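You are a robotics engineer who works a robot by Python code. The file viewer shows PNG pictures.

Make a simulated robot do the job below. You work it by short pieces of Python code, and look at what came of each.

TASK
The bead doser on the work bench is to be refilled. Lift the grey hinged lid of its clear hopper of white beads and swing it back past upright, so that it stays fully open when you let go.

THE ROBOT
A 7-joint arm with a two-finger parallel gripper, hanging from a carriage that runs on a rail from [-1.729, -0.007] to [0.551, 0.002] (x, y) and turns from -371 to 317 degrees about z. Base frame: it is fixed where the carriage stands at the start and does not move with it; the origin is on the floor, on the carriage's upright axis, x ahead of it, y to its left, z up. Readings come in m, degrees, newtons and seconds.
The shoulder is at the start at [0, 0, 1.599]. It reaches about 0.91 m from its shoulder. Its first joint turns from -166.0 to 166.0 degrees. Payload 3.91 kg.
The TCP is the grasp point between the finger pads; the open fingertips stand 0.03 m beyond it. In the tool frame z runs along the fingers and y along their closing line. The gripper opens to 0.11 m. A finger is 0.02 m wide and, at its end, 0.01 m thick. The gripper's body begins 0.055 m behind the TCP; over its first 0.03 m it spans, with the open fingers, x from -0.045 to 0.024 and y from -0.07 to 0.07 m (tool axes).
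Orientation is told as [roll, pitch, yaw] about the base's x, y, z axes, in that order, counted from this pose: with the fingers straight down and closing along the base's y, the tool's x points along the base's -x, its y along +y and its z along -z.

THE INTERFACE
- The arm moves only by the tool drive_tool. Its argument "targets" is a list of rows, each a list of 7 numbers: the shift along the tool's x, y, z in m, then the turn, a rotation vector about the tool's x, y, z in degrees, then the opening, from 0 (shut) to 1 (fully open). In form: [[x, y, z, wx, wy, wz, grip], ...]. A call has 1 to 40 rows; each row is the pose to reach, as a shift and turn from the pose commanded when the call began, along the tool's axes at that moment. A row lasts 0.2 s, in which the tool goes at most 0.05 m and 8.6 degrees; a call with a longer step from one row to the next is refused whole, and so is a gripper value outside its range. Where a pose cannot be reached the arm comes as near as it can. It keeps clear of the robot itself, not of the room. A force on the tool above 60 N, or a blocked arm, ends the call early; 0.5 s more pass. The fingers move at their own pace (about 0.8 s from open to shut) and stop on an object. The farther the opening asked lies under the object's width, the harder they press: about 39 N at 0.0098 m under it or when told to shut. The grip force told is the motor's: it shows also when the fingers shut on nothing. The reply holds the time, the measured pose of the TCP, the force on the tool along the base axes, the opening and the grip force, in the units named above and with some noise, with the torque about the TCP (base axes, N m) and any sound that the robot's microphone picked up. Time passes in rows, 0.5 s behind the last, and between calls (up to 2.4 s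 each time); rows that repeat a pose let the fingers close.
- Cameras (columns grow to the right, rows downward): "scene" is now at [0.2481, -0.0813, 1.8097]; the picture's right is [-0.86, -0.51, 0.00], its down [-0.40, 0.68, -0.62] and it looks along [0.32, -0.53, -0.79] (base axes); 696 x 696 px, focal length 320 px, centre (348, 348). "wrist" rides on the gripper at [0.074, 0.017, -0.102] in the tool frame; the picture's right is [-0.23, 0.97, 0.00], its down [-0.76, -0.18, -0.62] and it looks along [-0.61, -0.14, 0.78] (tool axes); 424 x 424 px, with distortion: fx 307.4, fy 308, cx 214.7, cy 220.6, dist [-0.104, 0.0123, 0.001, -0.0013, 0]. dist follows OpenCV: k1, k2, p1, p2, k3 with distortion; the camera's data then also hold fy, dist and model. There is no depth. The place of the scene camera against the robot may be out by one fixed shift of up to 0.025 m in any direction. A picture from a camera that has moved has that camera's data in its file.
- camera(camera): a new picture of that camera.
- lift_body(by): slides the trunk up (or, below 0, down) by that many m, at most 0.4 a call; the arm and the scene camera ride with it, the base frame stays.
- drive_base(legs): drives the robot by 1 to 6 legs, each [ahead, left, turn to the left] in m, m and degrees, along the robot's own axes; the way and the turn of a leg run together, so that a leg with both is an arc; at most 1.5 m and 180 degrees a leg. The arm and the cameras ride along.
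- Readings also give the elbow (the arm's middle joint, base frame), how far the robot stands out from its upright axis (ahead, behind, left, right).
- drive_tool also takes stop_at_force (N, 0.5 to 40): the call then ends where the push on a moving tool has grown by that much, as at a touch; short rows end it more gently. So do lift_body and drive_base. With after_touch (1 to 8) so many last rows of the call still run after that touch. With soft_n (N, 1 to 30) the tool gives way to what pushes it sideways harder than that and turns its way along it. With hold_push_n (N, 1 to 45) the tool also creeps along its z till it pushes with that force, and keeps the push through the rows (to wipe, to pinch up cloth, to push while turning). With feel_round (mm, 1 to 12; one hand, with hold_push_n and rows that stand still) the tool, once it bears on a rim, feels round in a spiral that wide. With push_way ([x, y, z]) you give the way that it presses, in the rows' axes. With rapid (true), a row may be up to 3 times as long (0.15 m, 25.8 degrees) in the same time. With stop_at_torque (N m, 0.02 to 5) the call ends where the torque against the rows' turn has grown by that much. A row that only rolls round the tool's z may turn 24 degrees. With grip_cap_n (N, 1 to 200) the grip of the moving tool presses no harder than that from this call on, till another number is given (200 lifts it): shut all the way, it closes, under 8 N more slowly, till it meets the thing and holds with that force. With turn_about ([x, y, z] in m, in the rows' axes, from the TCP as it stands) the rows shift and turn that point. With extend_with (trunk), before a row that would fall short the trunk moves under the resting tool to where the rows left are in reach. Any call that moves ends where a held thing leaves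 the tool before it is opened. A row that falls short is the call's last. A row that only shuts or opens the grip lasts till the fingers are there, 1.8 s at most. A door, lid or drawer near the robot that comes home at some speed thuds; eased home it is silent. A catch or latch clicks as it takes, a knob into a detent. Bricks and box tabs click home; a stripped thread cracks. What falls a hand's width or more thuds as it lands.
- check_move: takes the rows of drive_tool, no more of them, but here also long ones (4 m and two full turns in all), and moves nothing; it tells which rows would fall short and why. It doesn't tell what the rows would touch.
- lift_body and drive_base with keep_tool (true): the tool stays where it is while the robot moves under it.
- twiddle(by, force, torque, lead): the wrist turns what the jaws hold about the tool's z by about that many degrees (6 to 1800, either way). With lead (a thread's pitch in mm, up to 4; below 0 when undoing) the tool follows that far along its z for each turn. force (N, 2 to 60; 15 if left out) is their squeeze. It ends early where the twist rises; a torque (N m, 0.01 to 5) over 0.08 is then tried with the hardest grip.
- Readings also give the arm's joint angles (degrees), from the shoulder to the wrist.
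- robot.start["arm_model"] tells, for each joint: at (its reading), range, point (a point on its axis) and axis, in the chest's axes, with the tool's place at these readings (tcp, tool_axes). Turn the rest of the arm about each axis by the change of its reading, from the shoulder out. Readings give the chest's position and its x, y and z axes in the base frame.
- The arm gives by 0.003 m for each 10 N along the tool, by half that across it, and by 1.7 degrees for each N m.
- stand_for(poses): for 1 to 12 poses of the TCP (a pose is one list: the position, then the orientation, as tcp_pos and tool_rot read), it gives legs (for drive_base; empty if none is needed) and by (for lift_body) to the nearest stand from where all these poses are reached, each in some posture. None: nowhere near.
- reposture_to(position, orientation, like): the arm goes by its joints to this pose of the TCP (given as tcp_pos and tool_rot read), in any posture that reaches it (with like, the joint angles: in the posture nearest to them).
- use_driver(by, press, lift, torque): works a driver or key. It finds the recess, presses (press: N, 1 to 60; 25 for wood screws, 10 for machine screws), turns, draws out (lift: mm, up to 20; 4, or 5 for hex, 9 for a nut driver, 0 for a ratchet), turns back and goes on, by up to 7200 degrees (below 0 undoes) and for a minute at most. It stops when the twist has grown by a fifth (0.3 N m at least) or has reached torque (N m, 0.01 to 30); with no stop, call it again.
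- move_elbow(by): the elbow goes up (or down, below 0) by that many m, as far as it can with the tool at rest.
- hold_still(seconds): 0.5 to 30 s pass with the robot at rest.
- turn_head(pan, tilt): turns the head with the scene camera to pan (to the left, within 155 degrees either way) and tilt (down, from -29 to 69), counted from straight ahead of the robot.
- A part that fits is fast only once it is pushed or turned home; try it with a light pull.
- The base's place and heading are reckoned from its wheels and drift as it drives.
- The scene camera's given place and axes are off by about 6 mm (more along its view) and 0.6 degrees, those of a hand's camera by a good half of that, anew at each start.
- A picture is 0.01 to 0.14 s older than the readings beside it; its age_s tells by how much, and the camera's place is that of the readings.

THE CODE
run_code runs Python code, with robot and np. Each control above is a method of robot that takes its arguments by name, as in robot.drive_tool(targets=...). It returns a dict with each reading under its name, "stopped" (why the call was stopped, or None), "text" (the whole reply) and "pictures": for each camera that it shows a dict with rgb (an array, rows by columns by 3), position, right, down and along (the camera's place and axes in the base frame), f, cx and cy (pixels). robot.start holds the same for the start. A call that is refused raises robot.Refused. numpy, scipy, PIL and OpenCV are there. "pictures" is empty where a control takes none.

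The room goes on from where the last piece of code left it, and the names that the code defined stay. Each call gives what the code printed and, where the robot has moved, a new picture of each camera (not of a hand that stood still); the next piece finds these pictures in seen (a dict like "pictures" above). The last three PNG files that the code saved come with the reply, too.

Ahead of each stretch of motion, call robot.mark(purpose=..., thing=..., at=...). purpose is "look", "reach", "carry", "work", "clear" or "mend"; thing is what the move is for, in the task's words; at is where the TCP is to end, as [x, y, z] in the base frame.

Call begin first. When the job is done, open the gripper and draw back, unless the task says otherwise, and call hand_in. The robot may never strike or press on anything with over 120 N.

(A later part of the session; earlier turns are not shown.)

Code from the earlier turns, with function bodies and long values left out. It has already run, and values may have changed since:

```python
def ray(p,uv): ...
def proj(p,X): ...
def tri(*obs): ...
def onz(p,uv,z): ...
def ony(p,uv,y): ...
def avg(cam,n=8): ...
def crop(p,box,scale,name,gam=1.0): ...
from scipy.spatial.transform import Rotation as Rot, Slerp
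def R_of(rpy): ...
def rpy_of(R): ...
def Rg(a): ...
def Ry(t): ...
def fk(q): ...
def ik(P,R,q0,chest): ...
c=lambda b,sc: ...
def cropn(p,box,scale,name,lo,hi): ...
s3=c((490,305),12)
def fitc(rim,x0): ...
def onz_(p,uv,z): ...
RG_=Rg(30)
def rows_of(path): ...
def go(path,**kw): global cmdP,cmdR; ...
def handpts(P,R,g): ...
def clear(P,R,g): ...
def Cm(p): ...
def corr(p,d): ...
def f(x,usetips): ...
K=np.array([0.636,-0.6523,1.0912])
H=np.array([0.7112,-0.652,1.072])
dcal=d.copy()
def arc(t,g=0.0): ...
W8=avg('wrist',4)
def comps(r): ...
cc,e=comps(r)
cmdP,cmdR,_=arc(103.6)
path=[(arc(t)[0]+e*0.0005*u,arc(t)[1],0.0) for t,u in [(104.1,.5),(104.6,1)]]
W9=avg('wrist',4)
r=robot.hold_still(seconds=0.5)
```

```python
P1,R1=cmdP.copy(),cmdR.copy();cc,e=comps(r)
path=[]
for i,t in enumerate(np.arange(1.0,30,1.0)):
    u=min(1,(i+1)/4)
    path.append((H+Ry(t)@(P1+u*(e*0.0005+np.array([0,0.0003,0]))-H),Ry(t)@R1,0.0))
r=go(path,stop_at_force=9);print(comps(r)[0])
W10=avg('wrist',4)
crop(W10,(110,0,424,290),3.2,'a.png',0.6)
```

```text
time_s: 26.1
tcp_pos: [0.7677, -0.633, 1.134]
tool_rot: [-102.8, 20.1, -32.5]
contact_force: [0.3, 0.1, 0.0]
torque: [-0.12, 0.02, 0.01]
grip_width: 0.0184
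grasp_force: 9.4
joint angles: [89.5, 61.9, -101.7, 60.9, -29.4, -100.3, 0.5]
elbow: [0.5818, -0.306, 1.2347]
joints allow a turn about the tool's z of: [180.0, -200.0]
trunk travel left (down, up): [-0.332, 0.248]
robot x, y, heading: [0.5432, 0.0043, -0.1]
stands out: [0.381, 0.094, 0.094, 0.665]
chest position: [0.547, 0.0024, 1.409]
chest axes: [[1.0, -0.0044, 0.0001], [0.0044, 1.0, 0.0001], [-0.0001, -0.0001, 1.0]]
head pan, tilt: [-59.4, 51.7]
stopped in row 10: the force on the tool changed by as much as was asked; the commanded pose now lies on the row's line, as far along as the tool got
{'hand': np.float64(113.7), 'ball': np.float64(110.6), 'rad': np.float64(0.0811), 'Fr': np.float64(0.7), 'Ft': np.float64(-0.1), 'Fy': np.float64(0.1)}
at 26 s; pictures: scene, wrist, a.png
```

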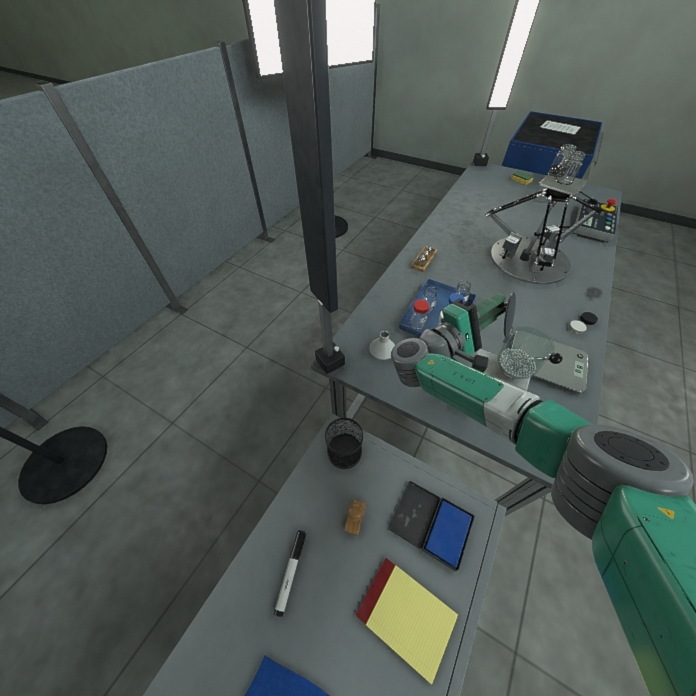

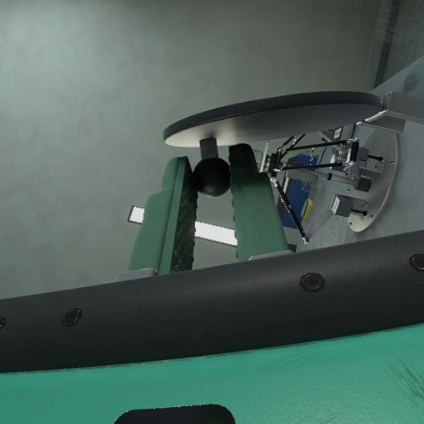

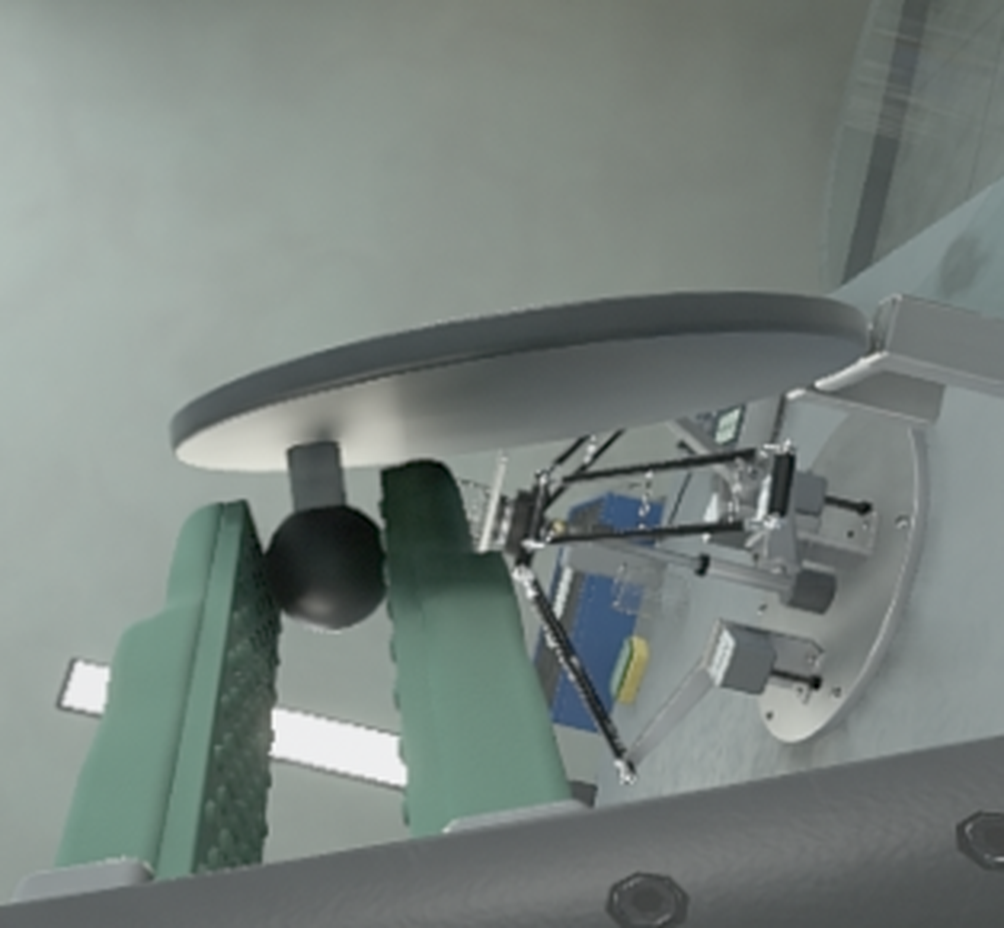

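```python
e=Ry(110)@((K-H)*[1,0,1]);e/=np.linalg.norm(e);tn=np.cross([0,1,0],e)
P1,R1=cmdP.copy(),cmdR.copy()
robot.mark(purpose="work",thing="grey hinged lid",at=[float(x) for x in P1+tn*0.0013])
r=go([(P1+tn*k,R1,0.0) for k in (0.00065,0.0013,0.0013,0.0013)]);print(comps(r)[0])
W11=avg('wrist',4)
crop(W11,(110,0,424,290),3.2,'a.png',0.6)
```

```text
time_s: 27.0
tcp_pos: [0.7678, -0.633, 1.1339]
tool_rot: [-102.8, 20.5, -32.5]
contact_force: [0.2, 1.0, 2.4]
mean force: [-0.14, 0.98, 3.44]
torque: [-0.09, 0.01, 0.04]
grip_width: 0.0184
grasp_force: 10.1
joint angles: [89.5, 61.9, -101.8, 61.0, -29.4, -100.3, 0.2]
elbow: [0.5818, -0.306, 1.2347]
joints allow a turn about the tool's z of: [180.0, -200.0]
trunk travel left (down, up): [-0.332, 0.248]
robot x, y, heading: [0.5431, 0.0043, -0.1]
stands out: [0.381, 0.094, 0.094, 0.665]
chest position: [0.547, 0.0022, 1.4091]
chest axes: [[1.0, -0.0046, 0.0001], [0.0046, 1.0, -0.0001], [-0.0001, 0.0001, 1.0]]
head pan, tilt: [-59.4, 51.7]
{'hand': np.float64(114.0), 'ball': np.float64(110.7), 'rad': np.float64(0.0811), 'Fr': np.float64(2.5), 'Ft': np.float64(-1.7), 'Fy': np.float64(1.0)}
at 27 s; pictures: scene, wrist, a.png
```

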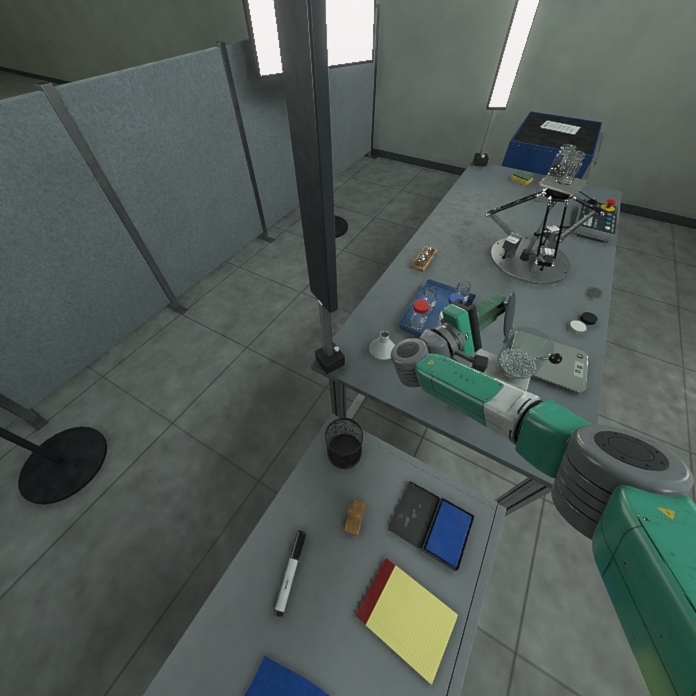

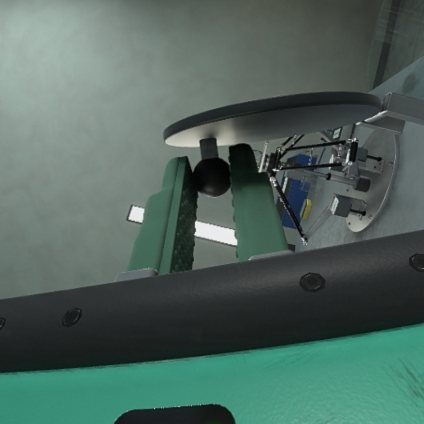

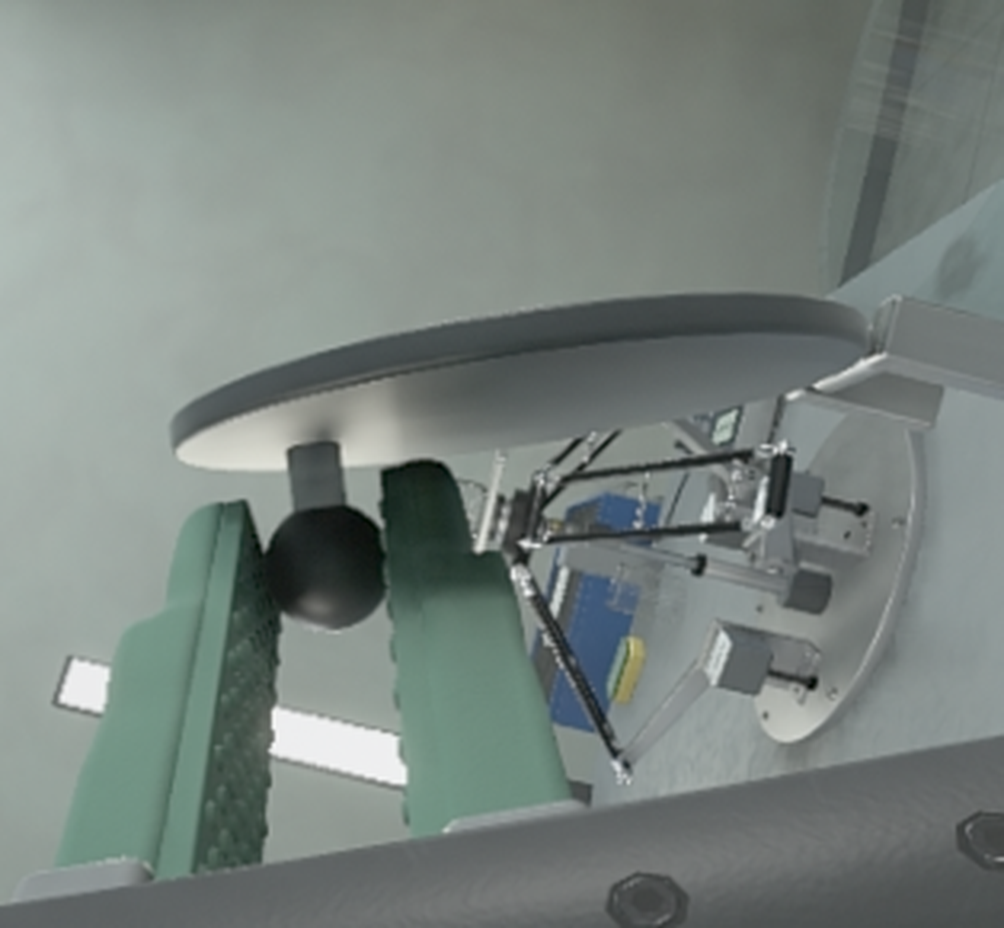

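```python
P2,R2=cmdP-tn*0.001,cmdR.copy()
Pe=P2-R2[:,2]*0.11+np.array([0,0.01,0.04])
Cc=P2-R2[:,2]*0.06
path=[(P2,R2,0.33)]
for i in range(1,9):
    u=i/8;u=u*u*(3-2*u);path.append(((1-u)**2*P2+2*u*(1-u)*Cc+u*u*Pe,R2,0.33+0.67*u))
ck=robot.check_move(targets=rows_of(path))['text'];print(ck)
if 'every row is in reach' in ck:
    robot.mark(purpose="clear",thing="grey hinged lid",at=[float(x) for x in Pe])
    r=go(path)
    W12=avg('wrist',4);S12=avg('scene',4)
    crop(W12,(110,0,424,290),3.2,'a.png',0.6);crop(S12,(440,260,600,420),6,'b.png',0.7)
```

```text
every row is in reach
time_s: 29.4
tcp_pos: [0.8186, -0.5278, 1.1482]
tool_rot: [-102.5, 20.8, -32.1]
contact_force: [0.7, -0.2, -0.2]
torque: [0.01, 0.01, 0.01]
grip_width: 0.1098
grasp_force: 0.1
joint angles: [90.1, 53.8, -95.8, 78.6, -43.0, -112.8, -13.8]
elbow: [0.582, -0.2812, 1.1999]
joints allow a turn about the tool's z of: [190.0, -160.0]
trunk travel left (down, up): [-0.332, 0.248]
robot x, y, heading: [0.5431, 0.0043, -0.1]
stands out: [0.424, 0.094, 0.094, 0.56]
chest position: [0.547, 0.0024, 1.4095]
chest axes: [[1.0, -0.0045, 0.0], [0.0045, 1.0, 0.0001], [0.0, -0.0001, 1.0]]
head pan, tilt: [-59.4, 51.7]
at 29 s; pictures: scene, wrist, a.png, b.png
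```

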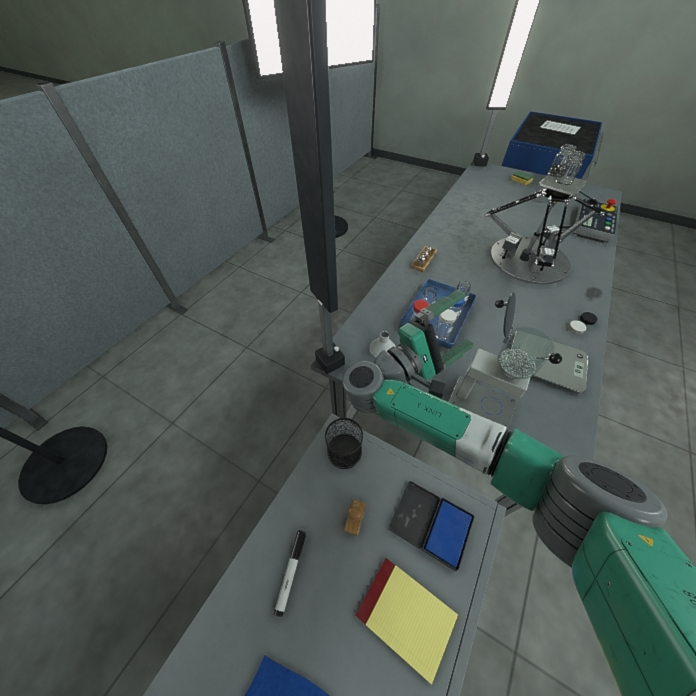

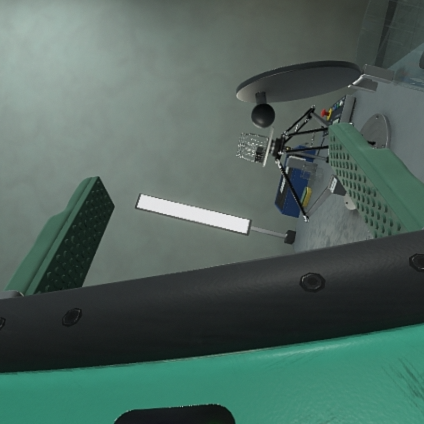

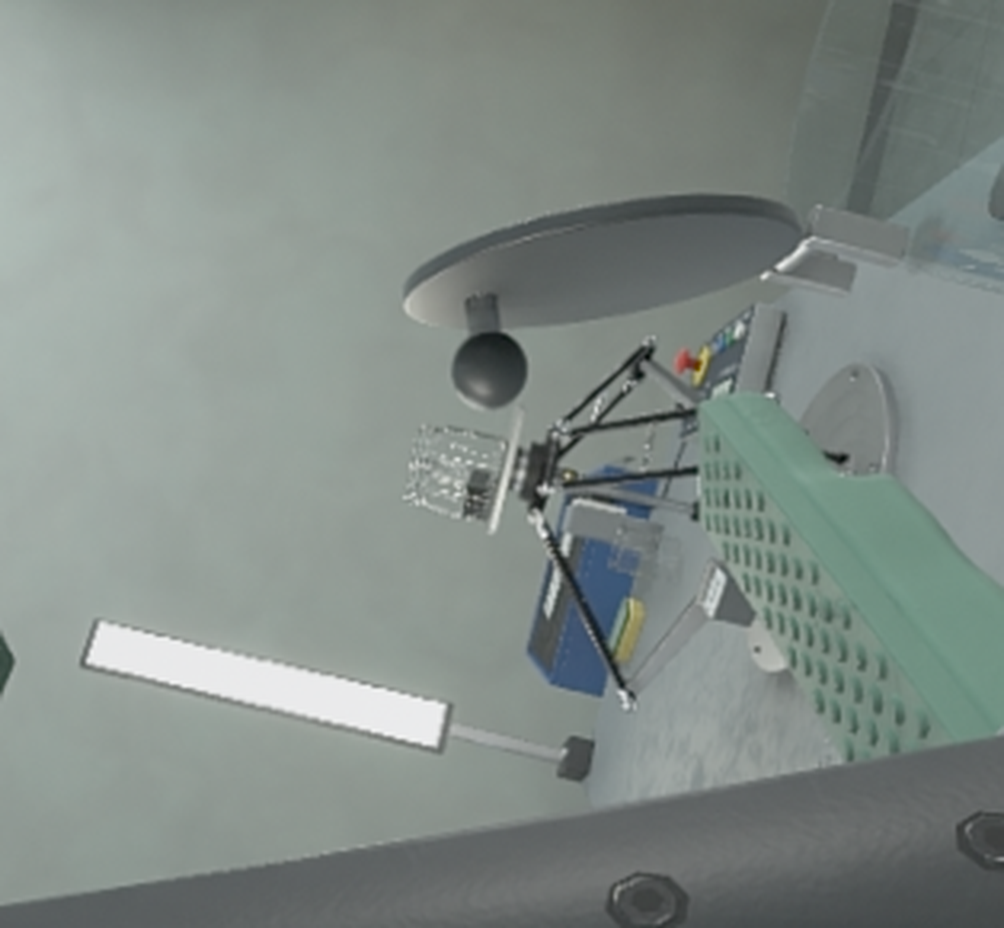

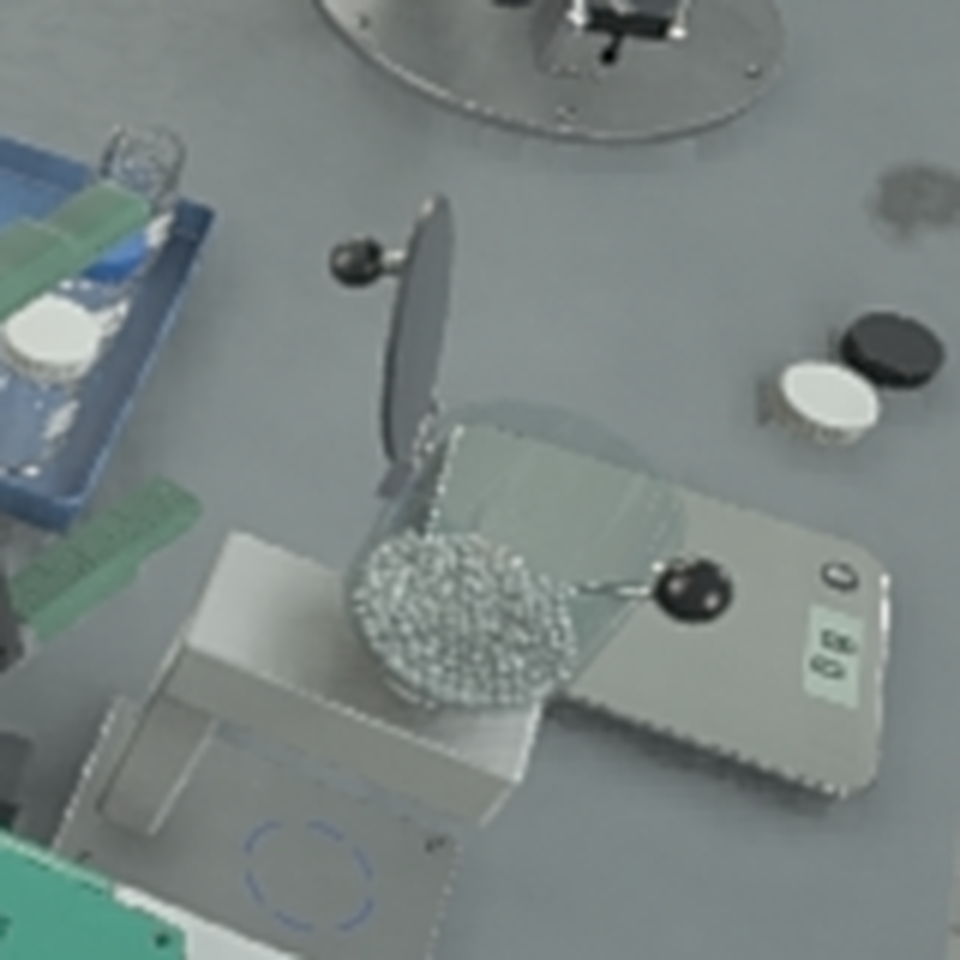

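```python
q=corr(W12,dcal);B=ony(q,(110+490/3.2,370/3.2),K[1])-H
print('wrist angle',np.degrees(np.arctan2(B[2],-B[0]))-14.3,np.hypot(B[0],B[2]))
off=np.array([0.6446,-0.6605,1.1072])-K
B=ony(S12,(440+357/6,260+261/6),K[1]+off[1])-off-H
print('scene angle',np.degrees(np.arctan2(B[2],-B[0]))-14.3,np.hypot(B[0],B[2]))
print('lever px before/after',s3(790,640),(440+693/6,260+590/6))
```

```text
wrist angle 112.16923439005186 0.08008195801802051
scene angle 111.3793955666552 0.07989724651075275
lever px before/after (555.8333333333334, 358.3333333333333) (555.5, 358.3333333333333)
at 29 s; pictures: none, as the robot has not moved
```

Request:
hand_in()

```text
Handed in.
```

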